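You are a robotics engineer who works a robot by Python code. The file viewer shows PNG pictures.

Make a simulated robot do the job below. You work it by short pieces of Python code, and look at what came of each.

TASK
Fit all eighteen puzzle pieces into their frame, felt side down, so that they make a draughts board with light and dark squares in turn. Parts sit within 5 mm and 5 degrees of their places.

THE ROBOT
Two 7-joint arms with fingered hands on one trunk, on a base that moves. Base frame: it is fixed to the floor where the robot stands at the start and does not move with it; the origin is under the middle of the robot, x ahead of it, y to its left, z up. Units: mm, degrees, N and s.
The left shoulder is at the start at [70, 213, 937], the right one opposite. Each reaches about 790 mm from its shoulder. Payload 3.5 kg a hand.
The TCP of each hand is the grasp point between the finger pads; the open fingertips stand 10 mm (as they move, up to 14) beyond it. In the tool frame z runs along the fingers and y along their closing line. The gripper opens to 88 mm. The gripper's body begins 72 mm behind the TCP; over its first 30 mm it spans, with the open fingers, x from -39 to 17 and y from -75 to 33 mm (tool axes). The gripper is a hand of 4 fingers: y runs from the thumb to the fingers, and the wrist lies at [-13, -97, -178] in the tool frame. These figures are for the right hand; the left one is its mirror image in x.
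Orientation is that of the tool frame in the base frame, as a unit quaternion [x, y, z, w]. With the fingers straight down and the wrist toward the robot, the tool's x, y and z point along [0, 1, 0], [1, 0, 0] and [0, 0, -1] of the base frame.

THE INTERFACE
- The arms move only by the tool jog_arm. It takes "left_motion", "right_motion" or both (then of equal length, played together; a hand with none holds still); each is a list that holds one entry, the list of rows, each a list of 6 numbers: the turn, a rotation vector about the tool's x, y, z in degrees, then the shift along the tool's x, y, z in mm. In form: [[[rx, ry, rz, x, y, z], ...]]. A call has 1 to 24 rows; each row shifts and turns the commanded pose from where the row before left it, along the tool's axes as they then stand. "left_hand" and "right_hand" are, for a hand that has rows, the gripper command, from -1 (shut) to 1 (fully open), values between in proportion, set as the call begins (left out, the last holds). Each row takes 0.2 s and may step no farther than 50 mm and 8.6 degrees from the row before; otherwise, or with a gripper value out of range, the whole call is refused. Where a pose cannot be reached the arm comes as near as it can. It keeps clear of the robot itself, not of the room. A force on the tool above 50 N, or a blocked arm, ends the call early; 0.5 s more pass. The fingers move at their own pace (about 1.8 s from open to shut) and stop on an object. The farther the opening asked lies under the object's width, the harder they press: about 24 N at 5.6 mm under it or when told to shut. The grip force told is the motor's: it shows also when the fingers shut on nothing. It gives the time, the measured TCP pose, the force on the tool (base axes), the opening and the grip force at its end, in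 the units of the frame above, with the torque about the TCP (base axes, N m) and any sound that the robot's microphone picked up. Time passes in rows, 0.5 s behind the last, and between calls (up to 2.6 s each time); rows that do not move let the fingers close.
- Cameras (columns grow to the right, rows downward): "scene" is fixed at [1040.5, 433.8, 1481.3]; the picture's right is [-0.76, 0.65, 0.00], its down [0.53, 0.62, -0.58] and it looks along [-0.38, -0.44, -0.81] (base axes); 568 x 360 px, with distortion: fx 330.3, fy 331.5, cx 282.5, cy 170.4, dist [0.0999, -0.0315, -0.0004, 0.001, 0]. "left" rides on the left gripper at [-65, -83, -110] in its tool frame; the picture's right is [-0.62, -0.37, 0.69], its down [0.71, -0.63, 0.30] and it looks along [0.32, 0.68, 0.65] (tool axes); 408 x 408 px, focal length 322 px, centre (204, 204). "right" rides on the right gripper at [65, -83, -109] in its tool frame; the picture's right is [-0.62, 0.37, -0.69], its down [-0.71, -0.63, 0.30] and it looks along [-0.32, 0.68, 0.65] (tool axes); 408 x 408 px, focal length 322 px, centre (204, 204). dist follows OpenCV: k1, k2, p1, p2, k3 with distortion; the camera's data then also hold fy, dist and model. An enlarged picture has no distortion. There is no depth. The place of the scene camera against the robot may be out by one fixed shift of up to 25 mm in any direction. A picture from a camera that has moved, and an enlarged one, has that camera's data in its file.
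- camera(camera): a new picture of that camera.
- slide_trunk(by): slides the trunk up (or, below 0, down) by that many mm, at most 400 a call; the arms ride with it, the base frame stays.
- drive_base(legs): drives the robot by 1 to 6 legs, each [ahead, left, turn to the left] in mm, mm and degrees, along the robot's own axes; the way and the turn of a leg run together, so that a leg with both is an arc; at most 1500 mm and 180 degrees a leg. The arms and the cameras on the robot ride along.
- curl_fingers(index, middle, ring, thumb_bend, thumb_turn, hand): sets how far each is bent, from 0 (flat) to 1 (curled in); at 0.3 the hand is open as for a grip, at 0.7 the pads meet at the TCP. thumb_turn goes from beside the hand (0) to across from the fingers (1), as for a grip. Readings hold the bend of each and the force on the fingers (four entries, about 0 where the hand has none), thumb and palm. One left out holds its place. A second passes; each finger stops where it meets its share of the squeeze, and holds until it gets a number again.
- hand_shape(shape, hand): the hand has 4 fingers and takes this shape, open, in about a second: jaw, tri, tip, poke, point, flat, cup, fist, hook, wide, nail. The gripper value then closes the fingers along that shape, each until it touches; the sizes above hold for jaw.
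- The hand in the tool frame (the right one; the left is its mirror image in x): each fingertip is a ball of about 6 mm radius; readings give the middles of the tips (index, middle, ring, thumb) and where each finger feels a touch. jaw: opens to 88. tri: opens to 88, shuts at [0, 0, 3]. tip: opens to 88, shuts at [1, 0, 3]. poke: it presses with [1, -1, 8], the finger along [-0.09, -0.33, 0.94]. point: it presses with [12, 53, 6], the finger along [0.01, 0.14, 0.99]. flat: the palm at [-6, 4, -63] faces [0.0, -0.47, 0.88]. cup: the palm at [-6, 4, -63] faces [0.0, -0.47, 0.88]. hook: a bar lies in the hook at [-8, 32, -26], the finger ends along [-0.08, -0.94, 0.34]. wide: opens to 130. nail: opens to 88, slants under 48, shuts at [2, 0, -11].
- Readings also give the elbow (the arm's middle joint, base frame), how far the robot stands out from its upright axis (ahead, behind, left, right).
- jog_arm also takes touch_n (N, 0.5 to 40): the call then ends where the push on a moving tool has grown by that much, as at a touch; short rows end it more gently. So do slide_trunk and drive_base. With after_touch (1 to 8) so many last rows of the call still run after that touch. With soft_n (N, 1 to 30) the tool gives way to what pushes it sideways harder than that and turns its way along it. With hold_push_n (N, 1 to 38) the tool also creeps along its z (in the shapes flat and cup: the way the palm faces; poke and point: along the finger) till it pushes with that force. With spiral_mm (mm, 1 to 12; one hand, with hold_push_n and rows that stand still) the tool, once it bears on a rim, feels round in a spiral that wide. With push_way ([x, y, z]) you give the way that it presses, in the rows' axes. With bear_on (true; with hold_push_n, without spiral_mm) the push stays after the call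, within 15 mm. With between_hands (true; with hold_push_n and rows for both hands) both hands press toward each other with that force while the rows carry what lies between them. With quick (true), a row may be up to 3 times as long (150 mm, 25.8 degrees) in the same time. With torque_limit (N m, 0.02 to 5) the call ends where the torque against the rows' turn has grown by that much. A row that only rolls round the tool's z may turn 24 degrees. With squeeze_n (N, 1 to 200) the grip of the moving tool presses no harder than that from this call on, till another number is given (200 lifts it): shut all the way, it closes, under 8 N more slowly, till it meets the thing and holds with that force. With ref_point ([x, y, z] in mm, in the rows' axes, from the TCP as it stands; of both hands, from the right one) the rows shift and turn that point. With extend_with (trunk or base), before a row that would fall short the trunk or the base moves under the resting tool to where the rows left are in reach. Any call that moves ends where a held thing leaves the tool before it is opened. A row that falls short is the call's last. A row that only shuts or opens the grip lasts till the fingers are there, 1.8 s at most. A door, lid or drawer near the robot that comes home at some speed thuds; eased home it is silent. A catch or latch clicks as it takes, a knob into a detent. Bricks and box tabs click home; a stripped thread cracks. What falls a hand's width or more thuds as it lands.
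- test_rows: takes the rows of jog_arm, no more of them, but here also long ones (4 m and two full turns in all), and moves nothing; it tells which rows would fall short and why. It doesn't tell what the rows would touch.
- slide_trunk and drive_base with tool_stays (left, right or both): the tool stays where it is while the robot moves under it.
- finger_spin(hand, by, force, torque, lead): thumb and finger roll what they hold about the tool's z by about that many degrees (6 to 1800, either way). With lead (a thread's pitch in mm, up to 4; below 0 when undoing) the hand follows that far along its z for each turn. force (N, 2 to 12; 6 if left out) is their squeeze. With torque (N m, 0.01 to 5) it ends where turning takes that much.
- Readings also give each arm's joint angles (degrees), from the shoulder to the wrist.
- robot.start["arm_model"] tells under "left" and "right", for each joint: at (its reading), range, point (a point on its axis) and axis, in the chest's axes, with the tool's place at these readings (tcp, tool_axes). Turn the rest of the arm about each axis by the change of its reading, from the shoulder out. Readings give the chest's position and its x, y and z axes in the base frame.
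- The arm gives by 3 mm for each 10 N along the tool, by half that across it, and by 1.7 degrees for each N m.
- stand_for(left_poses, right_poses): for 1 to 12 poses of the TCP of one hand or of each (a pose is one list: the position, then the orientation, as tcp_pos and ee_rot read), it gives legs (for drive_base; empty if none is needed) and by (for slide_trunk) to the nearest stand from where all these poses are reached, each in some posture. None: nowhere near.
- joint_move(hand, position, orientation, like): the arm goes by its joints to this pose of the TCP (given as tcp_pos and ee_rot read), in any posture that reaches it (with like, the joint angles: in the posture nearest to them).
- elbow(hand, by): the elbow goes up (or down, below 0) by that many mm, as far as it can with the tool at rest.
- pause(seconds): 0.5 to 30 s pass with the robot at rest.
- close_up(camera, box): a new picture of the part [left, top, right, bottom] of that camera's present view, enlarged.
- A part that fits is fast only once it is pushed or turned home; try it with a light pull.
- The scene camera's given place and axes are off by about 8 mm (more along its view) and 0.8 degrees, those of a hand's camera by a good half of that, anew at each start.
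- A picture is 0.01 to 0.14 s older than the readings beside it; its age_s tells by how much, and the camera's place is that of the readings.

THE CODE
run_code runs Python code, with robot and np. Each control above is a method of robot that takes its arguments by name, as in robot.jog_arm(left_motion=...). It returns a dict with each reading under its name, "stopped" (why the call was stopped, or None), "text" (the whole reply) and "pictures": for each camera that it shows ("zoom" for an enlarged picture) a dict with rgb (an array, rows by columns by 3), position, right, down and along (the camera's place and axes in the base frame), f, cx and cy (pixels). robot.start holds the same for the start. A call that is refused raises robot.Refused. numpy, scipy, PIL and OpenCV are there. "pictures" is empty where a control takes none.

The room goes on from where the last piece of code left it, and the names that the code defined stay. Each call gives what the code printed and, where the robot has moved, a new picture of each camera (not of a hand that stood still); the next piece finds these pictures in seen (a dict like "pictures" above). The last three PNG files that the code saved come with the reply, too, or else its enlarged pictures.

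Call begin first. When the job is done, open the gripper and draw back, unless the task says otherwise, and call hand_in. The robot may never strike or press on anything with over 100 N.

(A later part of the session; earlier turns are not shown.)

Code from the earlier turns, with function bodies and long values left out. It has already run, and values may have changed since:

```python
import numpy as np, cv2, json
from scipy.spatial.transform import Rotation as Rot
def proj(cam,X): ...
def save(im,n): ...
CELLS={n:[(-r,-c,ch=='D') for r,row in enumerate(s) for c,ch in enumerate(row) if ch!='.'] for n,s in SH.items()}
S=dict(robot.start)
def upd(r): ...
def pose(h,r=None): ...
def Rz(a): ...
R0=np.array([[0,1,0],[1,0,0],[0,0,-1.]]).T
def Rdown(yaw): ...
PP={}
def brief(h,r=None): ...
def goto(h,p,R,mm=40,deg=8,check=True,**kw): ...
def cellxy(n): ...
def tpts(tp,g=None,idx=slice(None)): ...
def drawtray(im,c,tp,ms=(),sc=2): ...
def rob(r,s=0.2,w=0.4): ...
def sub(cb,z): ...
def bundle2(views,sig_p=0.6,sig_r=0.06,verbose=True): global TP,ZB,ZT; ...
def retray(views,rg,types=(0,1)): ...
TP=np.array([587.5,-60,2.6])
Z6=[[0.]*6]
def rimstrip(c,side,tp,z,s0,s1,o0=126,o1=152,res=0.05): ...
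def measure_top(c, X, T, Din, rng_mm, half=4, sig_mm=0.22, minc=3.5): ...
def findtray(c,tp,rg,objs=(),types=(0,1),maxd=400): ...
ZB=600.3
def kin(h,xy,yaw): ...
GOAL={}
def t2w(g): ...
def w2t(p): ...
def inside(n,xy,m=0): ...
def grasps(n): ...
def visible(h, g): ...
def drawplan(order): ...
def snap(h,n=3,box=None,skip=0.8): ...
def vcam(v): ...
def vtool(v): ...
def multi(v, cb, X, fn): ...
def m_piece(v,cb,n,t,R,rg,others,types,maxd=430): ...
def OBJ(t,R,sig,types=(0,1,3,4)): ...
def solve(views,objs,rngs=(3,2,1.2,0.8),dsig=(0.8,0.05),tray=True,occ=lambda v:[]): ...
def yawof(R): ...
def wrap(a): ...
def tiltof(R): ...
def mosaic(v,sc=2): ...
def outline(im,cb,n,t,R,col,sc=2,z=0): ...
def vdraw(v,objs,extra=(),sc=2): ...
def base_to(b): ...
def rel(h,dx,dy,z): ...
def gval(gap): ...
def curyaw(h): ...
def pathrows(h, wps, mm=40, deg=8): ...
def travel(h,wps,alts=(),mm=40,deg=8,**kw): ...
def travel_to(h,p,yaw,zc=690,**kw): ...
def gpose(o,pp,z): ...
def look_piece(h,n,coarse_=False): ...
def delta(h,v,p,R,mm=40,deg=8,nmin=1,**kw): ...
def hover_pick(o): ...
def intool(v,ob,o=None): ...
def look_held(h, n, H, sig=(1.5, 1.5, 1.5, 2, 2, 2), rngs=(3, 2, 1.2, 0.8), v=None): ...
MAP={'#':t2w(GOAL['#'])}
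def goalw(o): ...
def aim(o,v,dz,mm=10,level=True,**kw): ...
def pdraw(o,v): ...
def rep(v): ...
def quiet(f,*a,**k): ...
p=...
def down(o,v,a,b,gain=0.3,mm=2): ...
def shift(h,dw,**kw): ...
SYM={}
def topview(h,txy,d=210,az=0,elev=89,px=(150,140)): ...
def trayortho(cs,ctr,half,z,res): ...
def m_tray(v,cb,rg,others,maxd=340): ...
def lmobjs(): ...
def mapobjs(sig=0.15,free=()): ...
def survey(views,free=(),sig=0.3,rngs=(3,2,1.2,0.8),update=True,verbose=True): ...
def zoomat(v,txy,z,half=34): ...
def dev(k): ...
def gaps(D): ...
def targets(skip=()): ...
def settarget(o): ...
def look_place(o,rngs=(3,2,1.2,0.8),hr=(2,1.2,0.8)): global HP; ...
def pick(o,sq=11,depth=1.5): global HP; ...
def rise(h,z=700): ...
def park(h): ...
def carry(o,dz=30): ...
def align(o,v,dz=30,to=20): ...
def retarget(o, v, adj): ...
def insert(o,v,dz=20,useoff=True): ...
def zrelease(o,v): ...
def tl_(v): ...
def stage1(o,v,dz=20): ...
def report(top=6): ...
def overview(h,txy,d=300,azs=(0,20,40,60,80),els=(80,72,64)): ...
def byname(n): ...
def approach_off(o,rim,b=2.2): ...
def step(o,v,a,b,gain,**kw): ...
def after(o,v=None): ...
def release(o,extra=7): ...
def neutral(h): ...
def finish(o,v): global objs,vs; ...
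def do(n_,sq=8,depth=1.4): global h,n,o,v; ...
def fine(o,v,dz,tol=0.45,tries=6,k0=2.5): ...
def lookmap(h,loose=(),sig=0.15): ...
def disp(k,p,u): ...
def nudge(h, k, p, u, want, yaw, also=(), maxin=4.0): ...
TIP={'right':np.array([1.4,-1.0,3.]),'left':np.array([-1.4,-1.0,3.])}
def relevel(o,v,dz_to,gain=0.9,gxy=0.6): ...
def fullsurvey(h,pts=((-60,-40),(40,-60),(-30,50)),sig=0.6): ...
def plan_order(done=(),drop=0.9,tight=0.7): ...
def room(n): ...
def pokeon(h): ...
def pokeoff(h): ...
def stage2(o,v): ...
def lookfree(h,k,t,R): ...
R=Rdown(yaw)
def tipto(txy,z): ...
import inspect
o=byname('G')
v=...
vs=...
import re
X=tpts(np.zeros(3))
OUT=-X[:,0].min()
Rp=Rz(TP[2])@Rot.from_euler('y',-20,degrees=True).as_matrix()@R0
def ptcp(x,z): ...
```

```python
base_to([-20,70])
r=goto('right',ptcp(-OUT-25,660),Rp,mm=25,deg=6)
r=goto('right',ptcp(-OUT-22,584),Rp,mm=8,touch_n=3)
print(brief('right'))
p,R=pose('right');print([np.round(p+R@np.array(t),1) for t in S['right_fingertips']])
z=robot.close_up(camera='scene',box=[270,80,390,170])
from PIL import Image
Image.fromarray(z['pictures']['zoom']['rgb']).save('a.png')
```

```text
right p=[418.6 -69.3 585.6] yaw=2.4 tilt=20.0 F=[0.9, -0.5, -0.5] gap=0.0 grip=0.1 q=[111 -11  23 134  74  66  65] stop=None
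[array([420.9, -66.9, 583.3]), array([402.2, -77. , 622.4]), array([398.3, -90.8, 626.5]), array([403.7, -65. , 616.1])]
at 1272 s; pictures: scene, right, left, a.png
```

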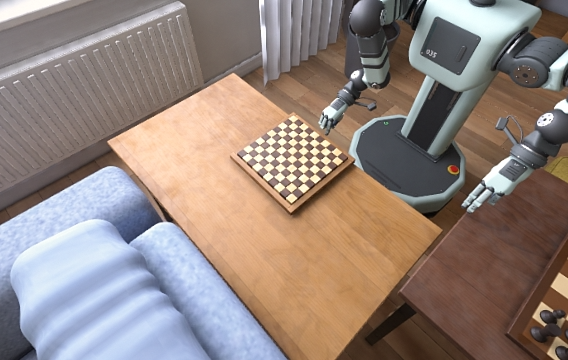

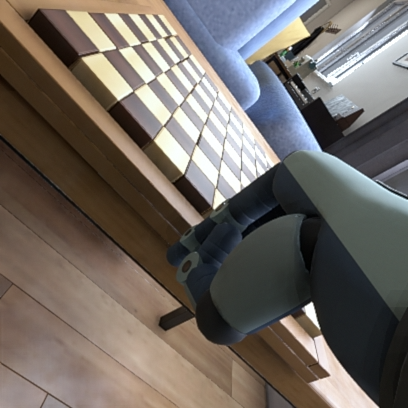

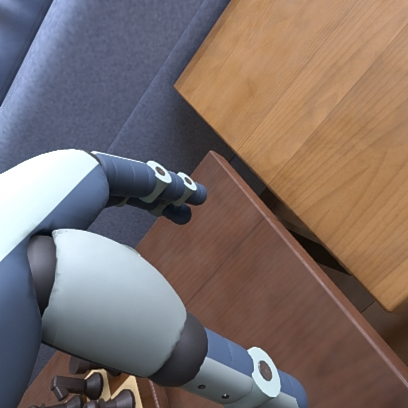

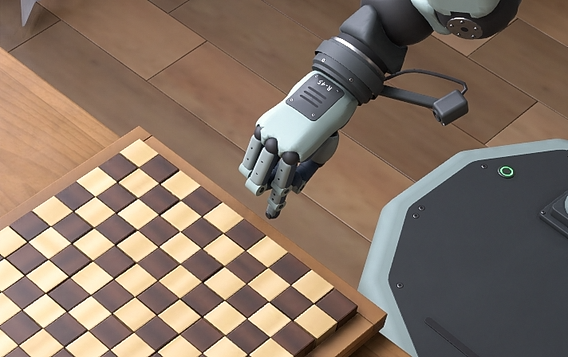

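```python
U=Rz(TP[2])@np.array([1.,0,0]);box=[210,90,390,230]
im0=robot.close_up(camera='scene',box=box)['pictures']['zoom']['rgb']
def tipx():
    p,R=pose('right');t=p+R@np.array(S['right_fingertips'][0]);return np.round(np.r_[w2t(np.r_[t[:2],0])[:2],t[2]],1)
r=shift('right',U*20,mm=1.0,touch_n=2);print(r['stopped'],tipx(),S['right_ft_force'])
for k in range(3):
    r=shift('right',U*2.5,mm=0.7,touch_n=6);print(r['stopped'],tipx(),S['right_ft_force'],S['right_finger forces'])
    if np.linalg.norm(S['right_ft_force'])>10: break
im1=robot.close_up(camera='scene',box=box)['pictures']['zoom']['rgb']
Image.fromarray(np.hstack([im0,im1,np.clip(3*np.abs(im1.astype(int)-im0),0,255).astype(np.uint8)])).save('a.png')
```

```text
stopped in row 18 (right hand): the force on the tool changed by as much as was asked; the commanded pose now lies on the row's line, as far along as the tool got [-154.1    2.   584. ] [-3.0, -0.2, -1.0]
None [-153.9    1.3  583. ] [-5.8, -1.4, -1.1] [5.5, 0.0, 0.1, 0.0, 0.0, 0.1]
None [-153.7    1.7  584.8] [-8.3, -0.5, 1.9] [8.7, 0.1, 0.0, 0.0, 0.0, 0.0]
None [-150.     0.1  584.1] [-10.2, 0.2, 0.6] [10.0, 0.0, 0.0, 0.0, 0.0, 0.0]
at 1280 s; pictures: scene, right, a.png
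```

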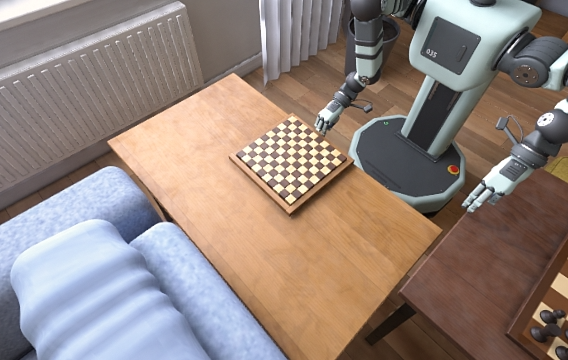

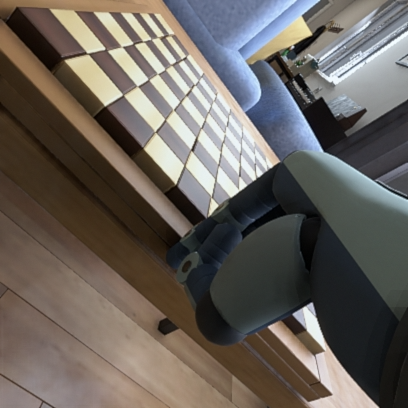

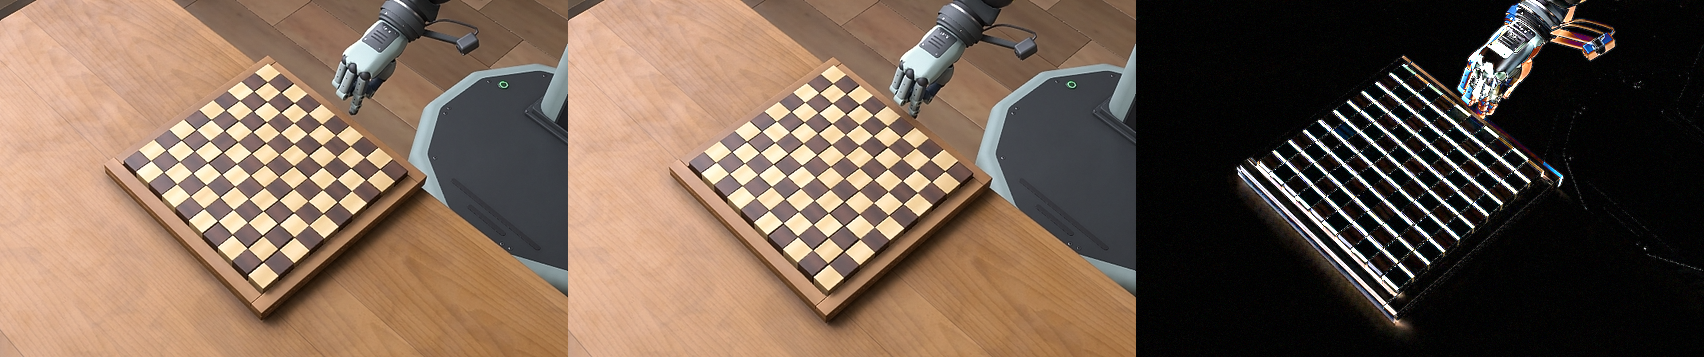

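```python
for k in range(7):
    rem=-120-tipx()[0]
    if rem<1.5: break
    r=shift('right',U*min(rem,8),mm=1.0,touch_n=7);print(r['stopped'],tipx(),S['right_ft_force'])
    if r['stopped'] or np.linalg.norm(S['right_ft_force'])>16: break
print(tipx())
shift('right',-U*16,mm=3);shift('right',[0,0,70],mm=14);print(brief('right'))
im1=robot.close_up(camera='scene',box=box)['pictures']['zoom']['rgb']
Image.fromarray(np.hstack([im0,im1])).save('a.png')
```

```text
None [-140.1   -0.1  584.2] [-9.7, -0.3, -0.2]
None [-137.6    2.   587.4] [-9.7, -1.9, 3.6]
None [-129.     2.7  584.1] [-9.4, 0.2, -0.6]
None [-115.6   -0.   585.8] [-8.3, -0.4, -0.2]
[-115.6   -0.   585.8]
right p=[454.1 -68.8 656.6] yaw=2.7 tilt=19.8 F=[-0.2, -0.1, -0.3] gap=0.0 grip=0.0 q=[136  -5  17 136  28  54  24] stop=None
at 1291 s; pictures: scene, right, a.png
```

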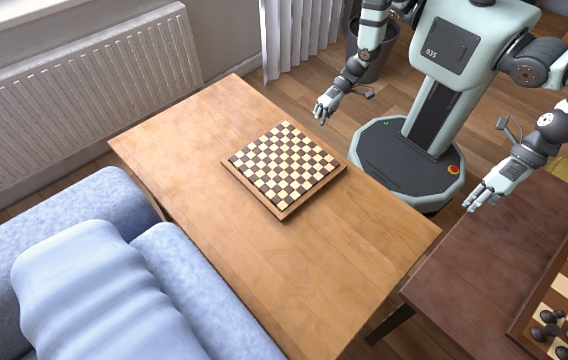

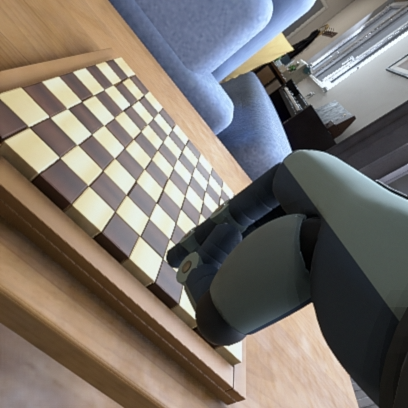

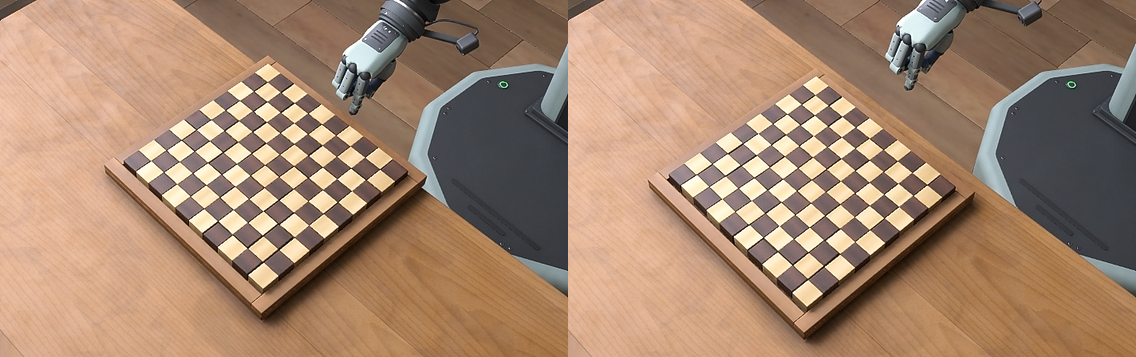

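```python
import cv2
from scipy.optimize import minimize
TP0=TP.copy();DEV0={k:w2t(MAP[k]) for k in MAP}
def settray(T):
    TP[:]=T
    for k in MAP: MAP[k]=t2w(DEV0[k])
settray(TP0+np.r_[U[:2]*39,0])
goto('right',np.array([520,-90,700.]),Rdown(10),mm=25,deg=6)
upd(robot.hand_shape(shape='tri',hand='right'));base_to([120,0])
vs=[x for x in[overview('right',p,d=290,azs=a) for p,a in zip(((-60,-50),(55,-60),(-55,60),(60,60)),[(20,0,40),(40,20,60),(70,50,30),(40,20,60)])] if x]
from scipy.ndimage import map_coordinates,gaussian_filter
g=np.arange(-127,128,3.0);GX,GY=[a.ravel() for a in np.meshgrid(g,g)];sgn=np.where((np.floor(GX/26)+np.floor(GY/26))%2==0,1.,-1.)
ims=[]
for x in vs:
    xx=dict(x);xx['M']=[];im=np.asarray(vdraw(xx,{})).astype(float);ims.append(gaussian_filter(im[...,1],2))
def score(T):
    P=np.c_[np.c_[GX,GY]@Rz(T[2])[:2,:2].T+T[:2],np.full(len(GX),ZB)];s=0
    for x,im in zip(vs,ims):
        uv,d=proj(vcam(x),P);m=(uv.min(1)>2)&(uv.max(1)<405)&(d>0);val=map_coordinates(im,[uv[m,1]*2,uv[m,0]*2],order=1);s+=((val-val.mean())*sgn[m]).mean()
    return -abs(s)
res=minimize(score,TP.copy(),method='Nelder-Mead',options=dict(initial_simplex=TP+np.vstack([np.zeros(3),np.diag([3,3,1.5])]),xatol=0.05,fatol=0.01))
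print(res.x,res.fun,res.x-TP0)
```

```text
[623.60392676 -59.25063805   2.50239469] -204.65883983538956 [37.07725013  1.48535518 -0.26425673]
at 1301 s; pictures: scene, right, left, 6421_zoom.png, 6422_zoom.png, 6423_zoom.png
```

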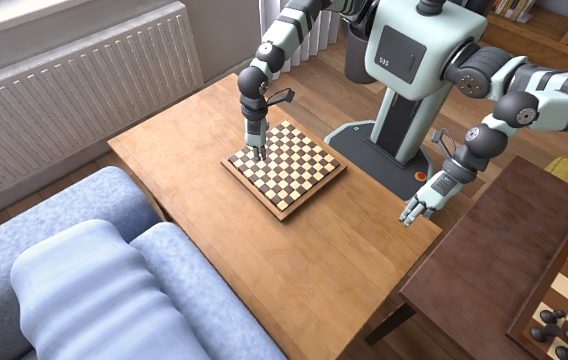

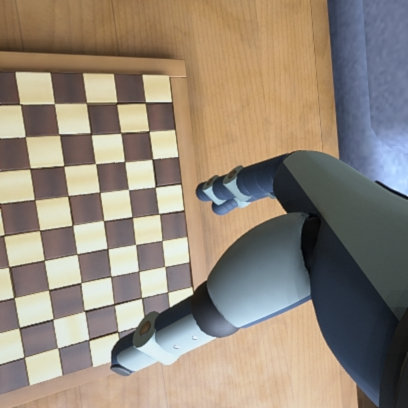

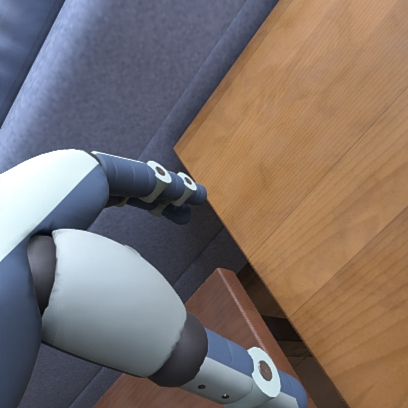

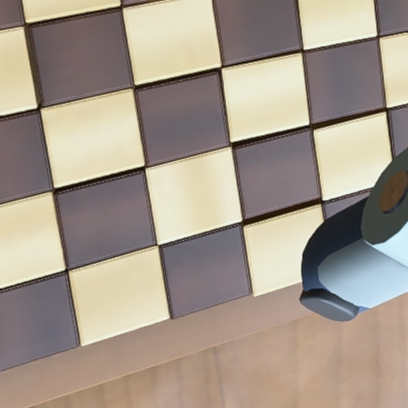

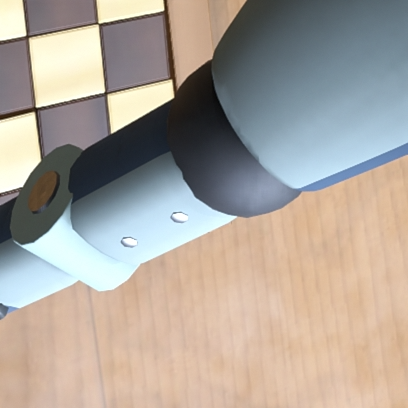

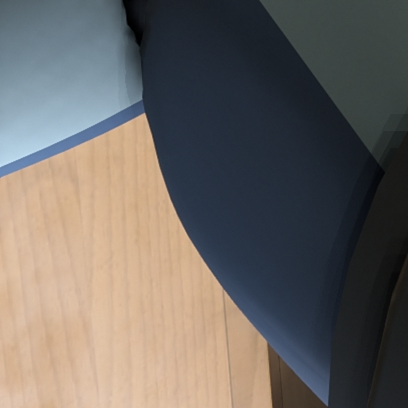

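```python
settray(res.x+np.array([0.7,0.9,0.]));PP['#']=MAP['#'].copy()
objs=survey(vs,sig=0.6,verbose=False)
objs=survey(vs,[k for k in MAP if k!='#'],update=False,rngs=(2,1.2,0.8))
park('right');park('left')
upd(robot.hand_shape(shape='jaw',hand='right'));upd(robot.hand_shape(shape='jaw',hand='left'))
upd(robot.jog_arm(left_motion=[Z6*3],right_motion=[Z6*3],left_hand=1,right_hand=1))
base_to([-20,0]);upd(robot.pause(seconds=3))
print(brief('right'));print(brief('left'))
z=robot.close_up(camera='scene',box=[205,100,365,235])['pictures']['zoom']
def pj(X):
    q=X-np.array(z['position']);return np.c_[z['cx']+z['f']*(q@np.array(z['right']))/(q@np.array(z['along'])),z['cy']+z['f']*(q@np.array(z['down']))/(q@np.array(z['along']))]
Image.fromarray(z['rgb']).resize((z['rgb'].shape[1]*2,z['rgb'].shape[0]*2),Image.LANCZOS).save('a.png')
ok,cs=cv2.findChessboardCornersSB(cv2.cvtColor(z['rgb'],cv2.COLOR_RGB2GRAY),(9,9));print('9x9 inner corners found',ok)
if ok:
    gi=np.array([(i+1,j+1) for j in range(9) for i in range(9)],np.float32);Hh,_=cv2.findHomography(gi,cs.reshape(-1,2))
    cc=cv2.perspectiveTransform(np.array([[(i+.5,j+.5) for j in range(10) for i in range(10)]],np.float32),Hh)[0]
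    val=map_coordinates(gaussian_filter(z['rgb'][...,1].astype(float),1.5),[cc[:,1],cc[:,0]],order=1).reshape(10,10)
    par=(np.add.outer(range(10),range(10))%2).astype(bool);print('one parity',val[par].min().round(),val[par].max().round(),'other',val[~par].min().round(),val[~par].max().round())
```

```text
tray (83, 0.26) lm {} [array([0.1, 0.7, 0.7]), array([ 1.4, -0.1, -0.9]), array([-0.9,  0.6,  0.6]), array([0.1, 0.5, 0.2])]
  #: dx 0.11 dy -0.27 dyaw 0.00 dz -0.00 tilt 0.0 sd 0.12 0.13 n 6/6
  R: dx -0.57 dy -1.09 dyaw 0.07 dz 0.08 tilt 0.8 sd 0.15 0.22 n 31/31
  E: dx -0.26 dy -0.63 dyaw 0.26 dz 0.11 tilt 0.3 sd 0.23 0.17 n 24/24
  H: dx -1.12 dy -0.79 dyaw 0.35 dz 0.03 tilt 0.9 sd 0.17 0.16 n 31/31
  L: dx 0.03 dy -0.61 dyaw 0.46 dz 0.28 tilt 0.7 sd 0.16 0.16 n 30/30
  A: dx -0.26 dy -0.01 dyaw 0.24 dz 0.68 tilt 0.5 sd 0.22 0.17 n 17/19
  B: dx -0.38 dy -0.44 dyaw 0.77 dz -0.36 tilt 0.8 sd 0.15 0.18 n 52/54
  F: dx -1.40 dy -0.48 dyaw 0.80 dz -0.06 tilt 0.7 sd 0.16 0.14 n 52/54
  O: dx -0.90 dy -0.55 dyaw 0.71 dz -0.07 tilt 0.7 sd 0.15 0.14 n 51/51
  P: dx -2.06 dy -0.94 dyaw 0.27 dz 0.04 tilt 0.2 sd 0.22 0.15 n 55/55
  C: dx -1.38 dy -0.77 dyaw 0.59 dz 0.06 tilt 0.3 sd 0.15 0.13 n 51/51
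  M: dx -2.14 dy -0.35 dyaw -0.96 dz -0.03 tilt 0.1 sd 0.20 0.13 n 54/54
  D: dx -2.04 dy -1.39 dyaw -1.16 dz -0.13 tilt 0.4 sd 0.20 0.13 n 78/85
  K: dx -1.97 dy -1.12 dyaw 0.24 dz 0.16 tilt 0.1 sd 0.16 0.13 n 60/60
  Q: dx -1.28 dy -1.40 dyaw 0.20 dz 0.25 tilt 0.7 sd 0.19 0.30 n 25/25
  J: dx -2.08 dy -1.14 dyaw -0.02 dz 0.35 tilt 0.9 sd 0.17 0.19 n 34/36
  I: dx -2.67 dy -1.45 dyaw 0.35 dz -0.23 tilt 0.5 sd 0.20 0.15 n 42/42
  N: dx -2.79 dy -0.66 dyaw 0.45 dz 0.09 tilt 1.1 sd 0.23 0.24 n 29/44
  G: dx -2.49 dy -1.10 dyaw 1.55 dz -0.34 tilt 0.6 sd 0.25 0.22 n 33/34
  tray (94, 0.26) lm {} [array([-0.3,  0.7,  0.6]), array([ 0.9, -0. , -1.1]), array([-1.4,  0.6,  0.4]), array([-0.4,  0.4, -0. ])]
right p=[ 426.6 -341.   768. ] yaw=0.2 tilt=0.3 F=[-0.5, 0.0, -0.1] gap=87.0 grip=0.0 q=[170  15 -25 128  -8  -3 -27] stop=None
left p=[424.8 338.6 770.2] yaw=0.2 tilt=0.3 F=[-0.4, 1.1, -0.1] gap=85.8 grip=0.0 q=[163  71  34 124  66   2 -43] stop=None
9x9 inner corners found True
one parity 204.0 248.0 other 76.0 139.0
at 1311 s; pictures: scene, right, left, a.png
```

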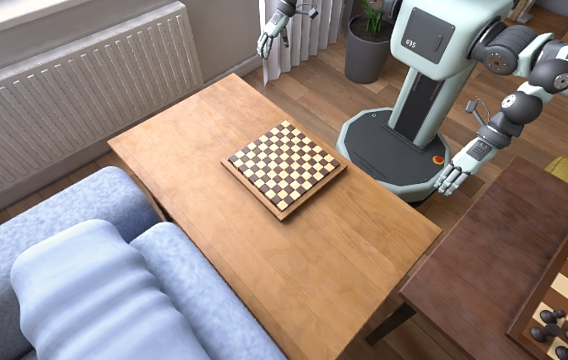

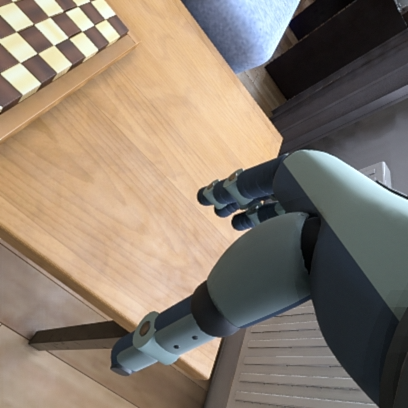

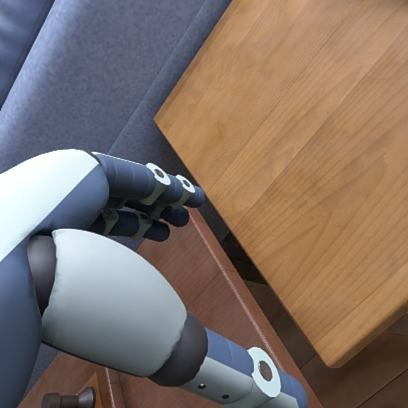

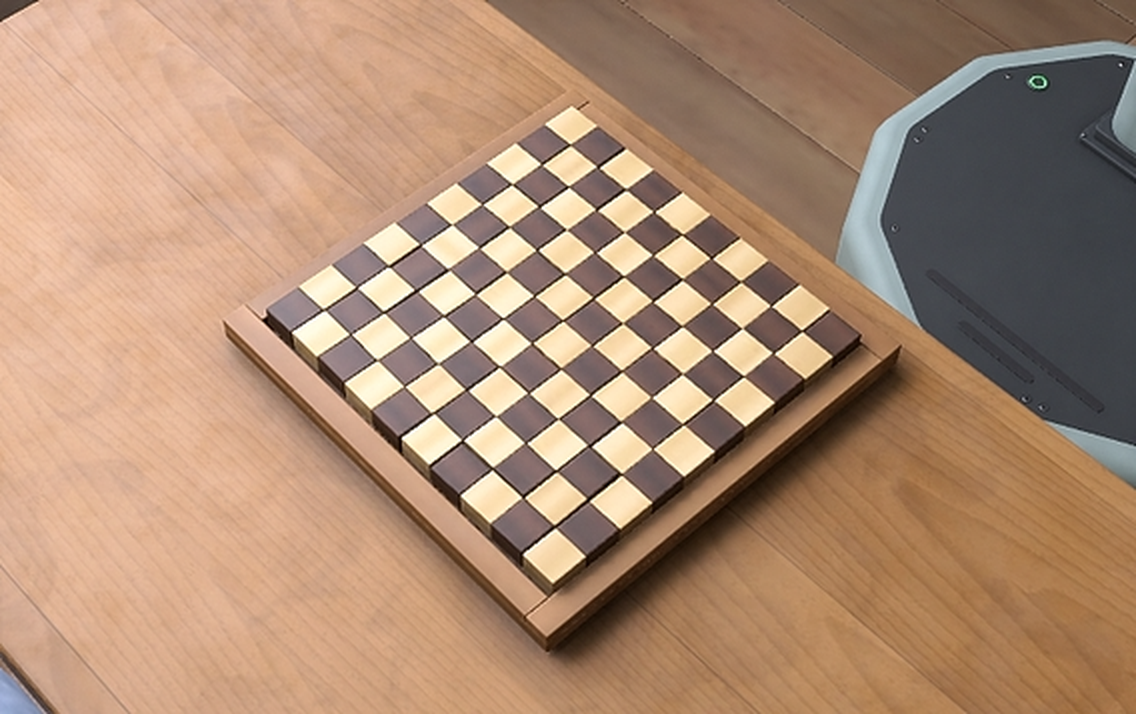

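```python
free=[k for k in MAP if k!='#']
import io,contextlib
for it in range(4):
    with contextlib.redirect_stdout(io.StringIO()): objs=survey(vs,free,update=False,rngs=(2,1.2,0.8),verbose=False)
    A=[];b=[]
    for x in vs:
        cb=vcam(x)
        for k,X,N in x['M']:
            if k is not None: continue
            m=N@cb['R'].T;r=(m*(X-cb['position'])).sum(1);q=X[:,:2]-TP[:2]
            A.append(np.c_[m[:,0],m[:,1],np.radians(-m[:,0]*q[:,1]+m[:,1]*q[:,0])]);b.append(-r)
    A=np.vstack(A);b=np.concatenate(b);w=1/(1+(b/0.5)**2);d=np.linalg.lstsq(A*w[:,None],b*w,rcond=None)[0]
    TP[:]=TP+d;MAP['#']=t2w(DEV0['#']);PP['#']=MAP['#'].copy();print('tray step',np.round(d,2),'median residual',np.round(np.median(abs(b)),2))
objs=survey(vs,free,update=False,rngs=(2,1.2,0.8),verbose=False)
print('frame',np.round(TP,1),'moved by my push',np.round(TP-TP0,1))
for k in free:
    ob=objs[k];G=t2w(GOAL[k]+[0,0,SYM.get(k,0)]);C=np.c_[cellxy(k),np.zeros(len(CELLS[k]))]
    e=(C@ob['R'].T+ob['t'])-(C@Rz(G[2]).T+np.r_[G[:2],ZB])
    print(k,'centre %.1f  worst square %.1f mm  turn %.1f  height %.1f'%(np.linalg.norm(e.mean(0)[:2]),np.linalg.norm(e,axis=1).max(),wrap(yawof(ob['R'])-G[2]),ob['t'][2]-ZB))
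save(vdraw(vs[3],{k:objs[k] for k in MAP}),'a.png')
```

```text
tray step [ 0.28 -0.02  0.16] median residual 0.26
tray step [ 0.08 -0.03  0.02] median residual 0.07
tray step [ 0.06 -0.03  0.01] median residual 0.07
tray step [ 0.06 -0.03  0.  ] median residual 0.08
  tray (93, 0.08) lm {} [array([-0.1,  0.6,  0.5]), array([ 1. , -0.1, -1.2]), array([-1.2,  0.5,  0.3]), array([-0.3,  0.3,  0. ])]
frame [624.8 -58.5   2.7] moved by my push [38.3  2.3 -0.1]
R centre 1.0  worst square 1.1 mm  turn -0.1  height 0.1
E centre 0.6  worst square 0.7 mm  turn 0.1  height 0.1
H centre 1.5  worst square 1.7 mm  turn 0.2  height 0.0
L centre 0.6  worst square 0.8 mm  turn 0.3  height 0.3
A centre 0.7  worst square 1.2 mm  turn 0.1  height 0.7
B centre 1.1  worst square 1.3 mm  turn 0.6  height -0.2
F centre 2.1  worst square 2.4 mm  turn 0.6  height 0.0
O centre 1.5  worst square 1.7 mm  turn 0.5  height -0.0
P centre 3.0  worst square 3.0 mm  turn 0.1  height 0.1
C centre 1.9  worst square 2.0 mm  turn 0.4  height 0.1
M centre 2.8  worst square 3.4 mm  turn -1.1  height 0.0
D centre 3.0  worst square 3.9 mm  turn -1.3  height -0.1
K centre 2.5  worst square 2.6 mm  turn 0.1  height 0.2
Q centre 1.8  worst square 1.9 mm  turn 0.0  height 0.1
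J centre 2.4  worst square 2.6 mm  turn -0.2  height 0.3
I centre 3.4  worst square 3.5 mm  turn 0.2  height -0.2
N centre 2.9  worst square 3.0 mm  turn 0.3  height 0.0
G centre 2.9  worst square 3.7 mm  turn 1.4  height -0.4
at 1311 s; pictures: a.png
```

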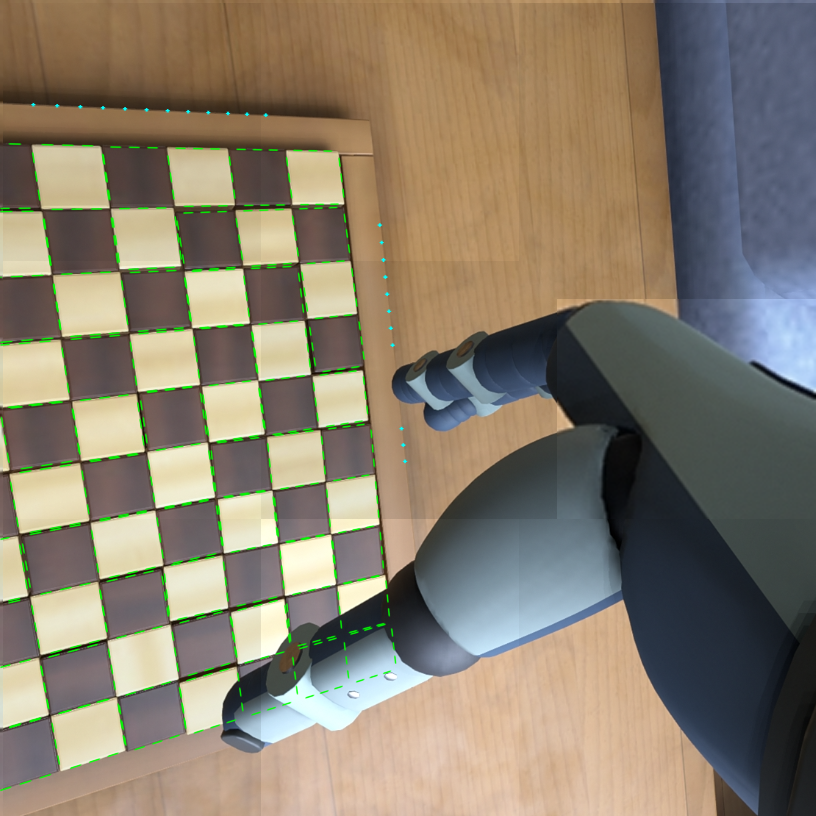

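Request:
hand_in()

```text
Handed in.
```

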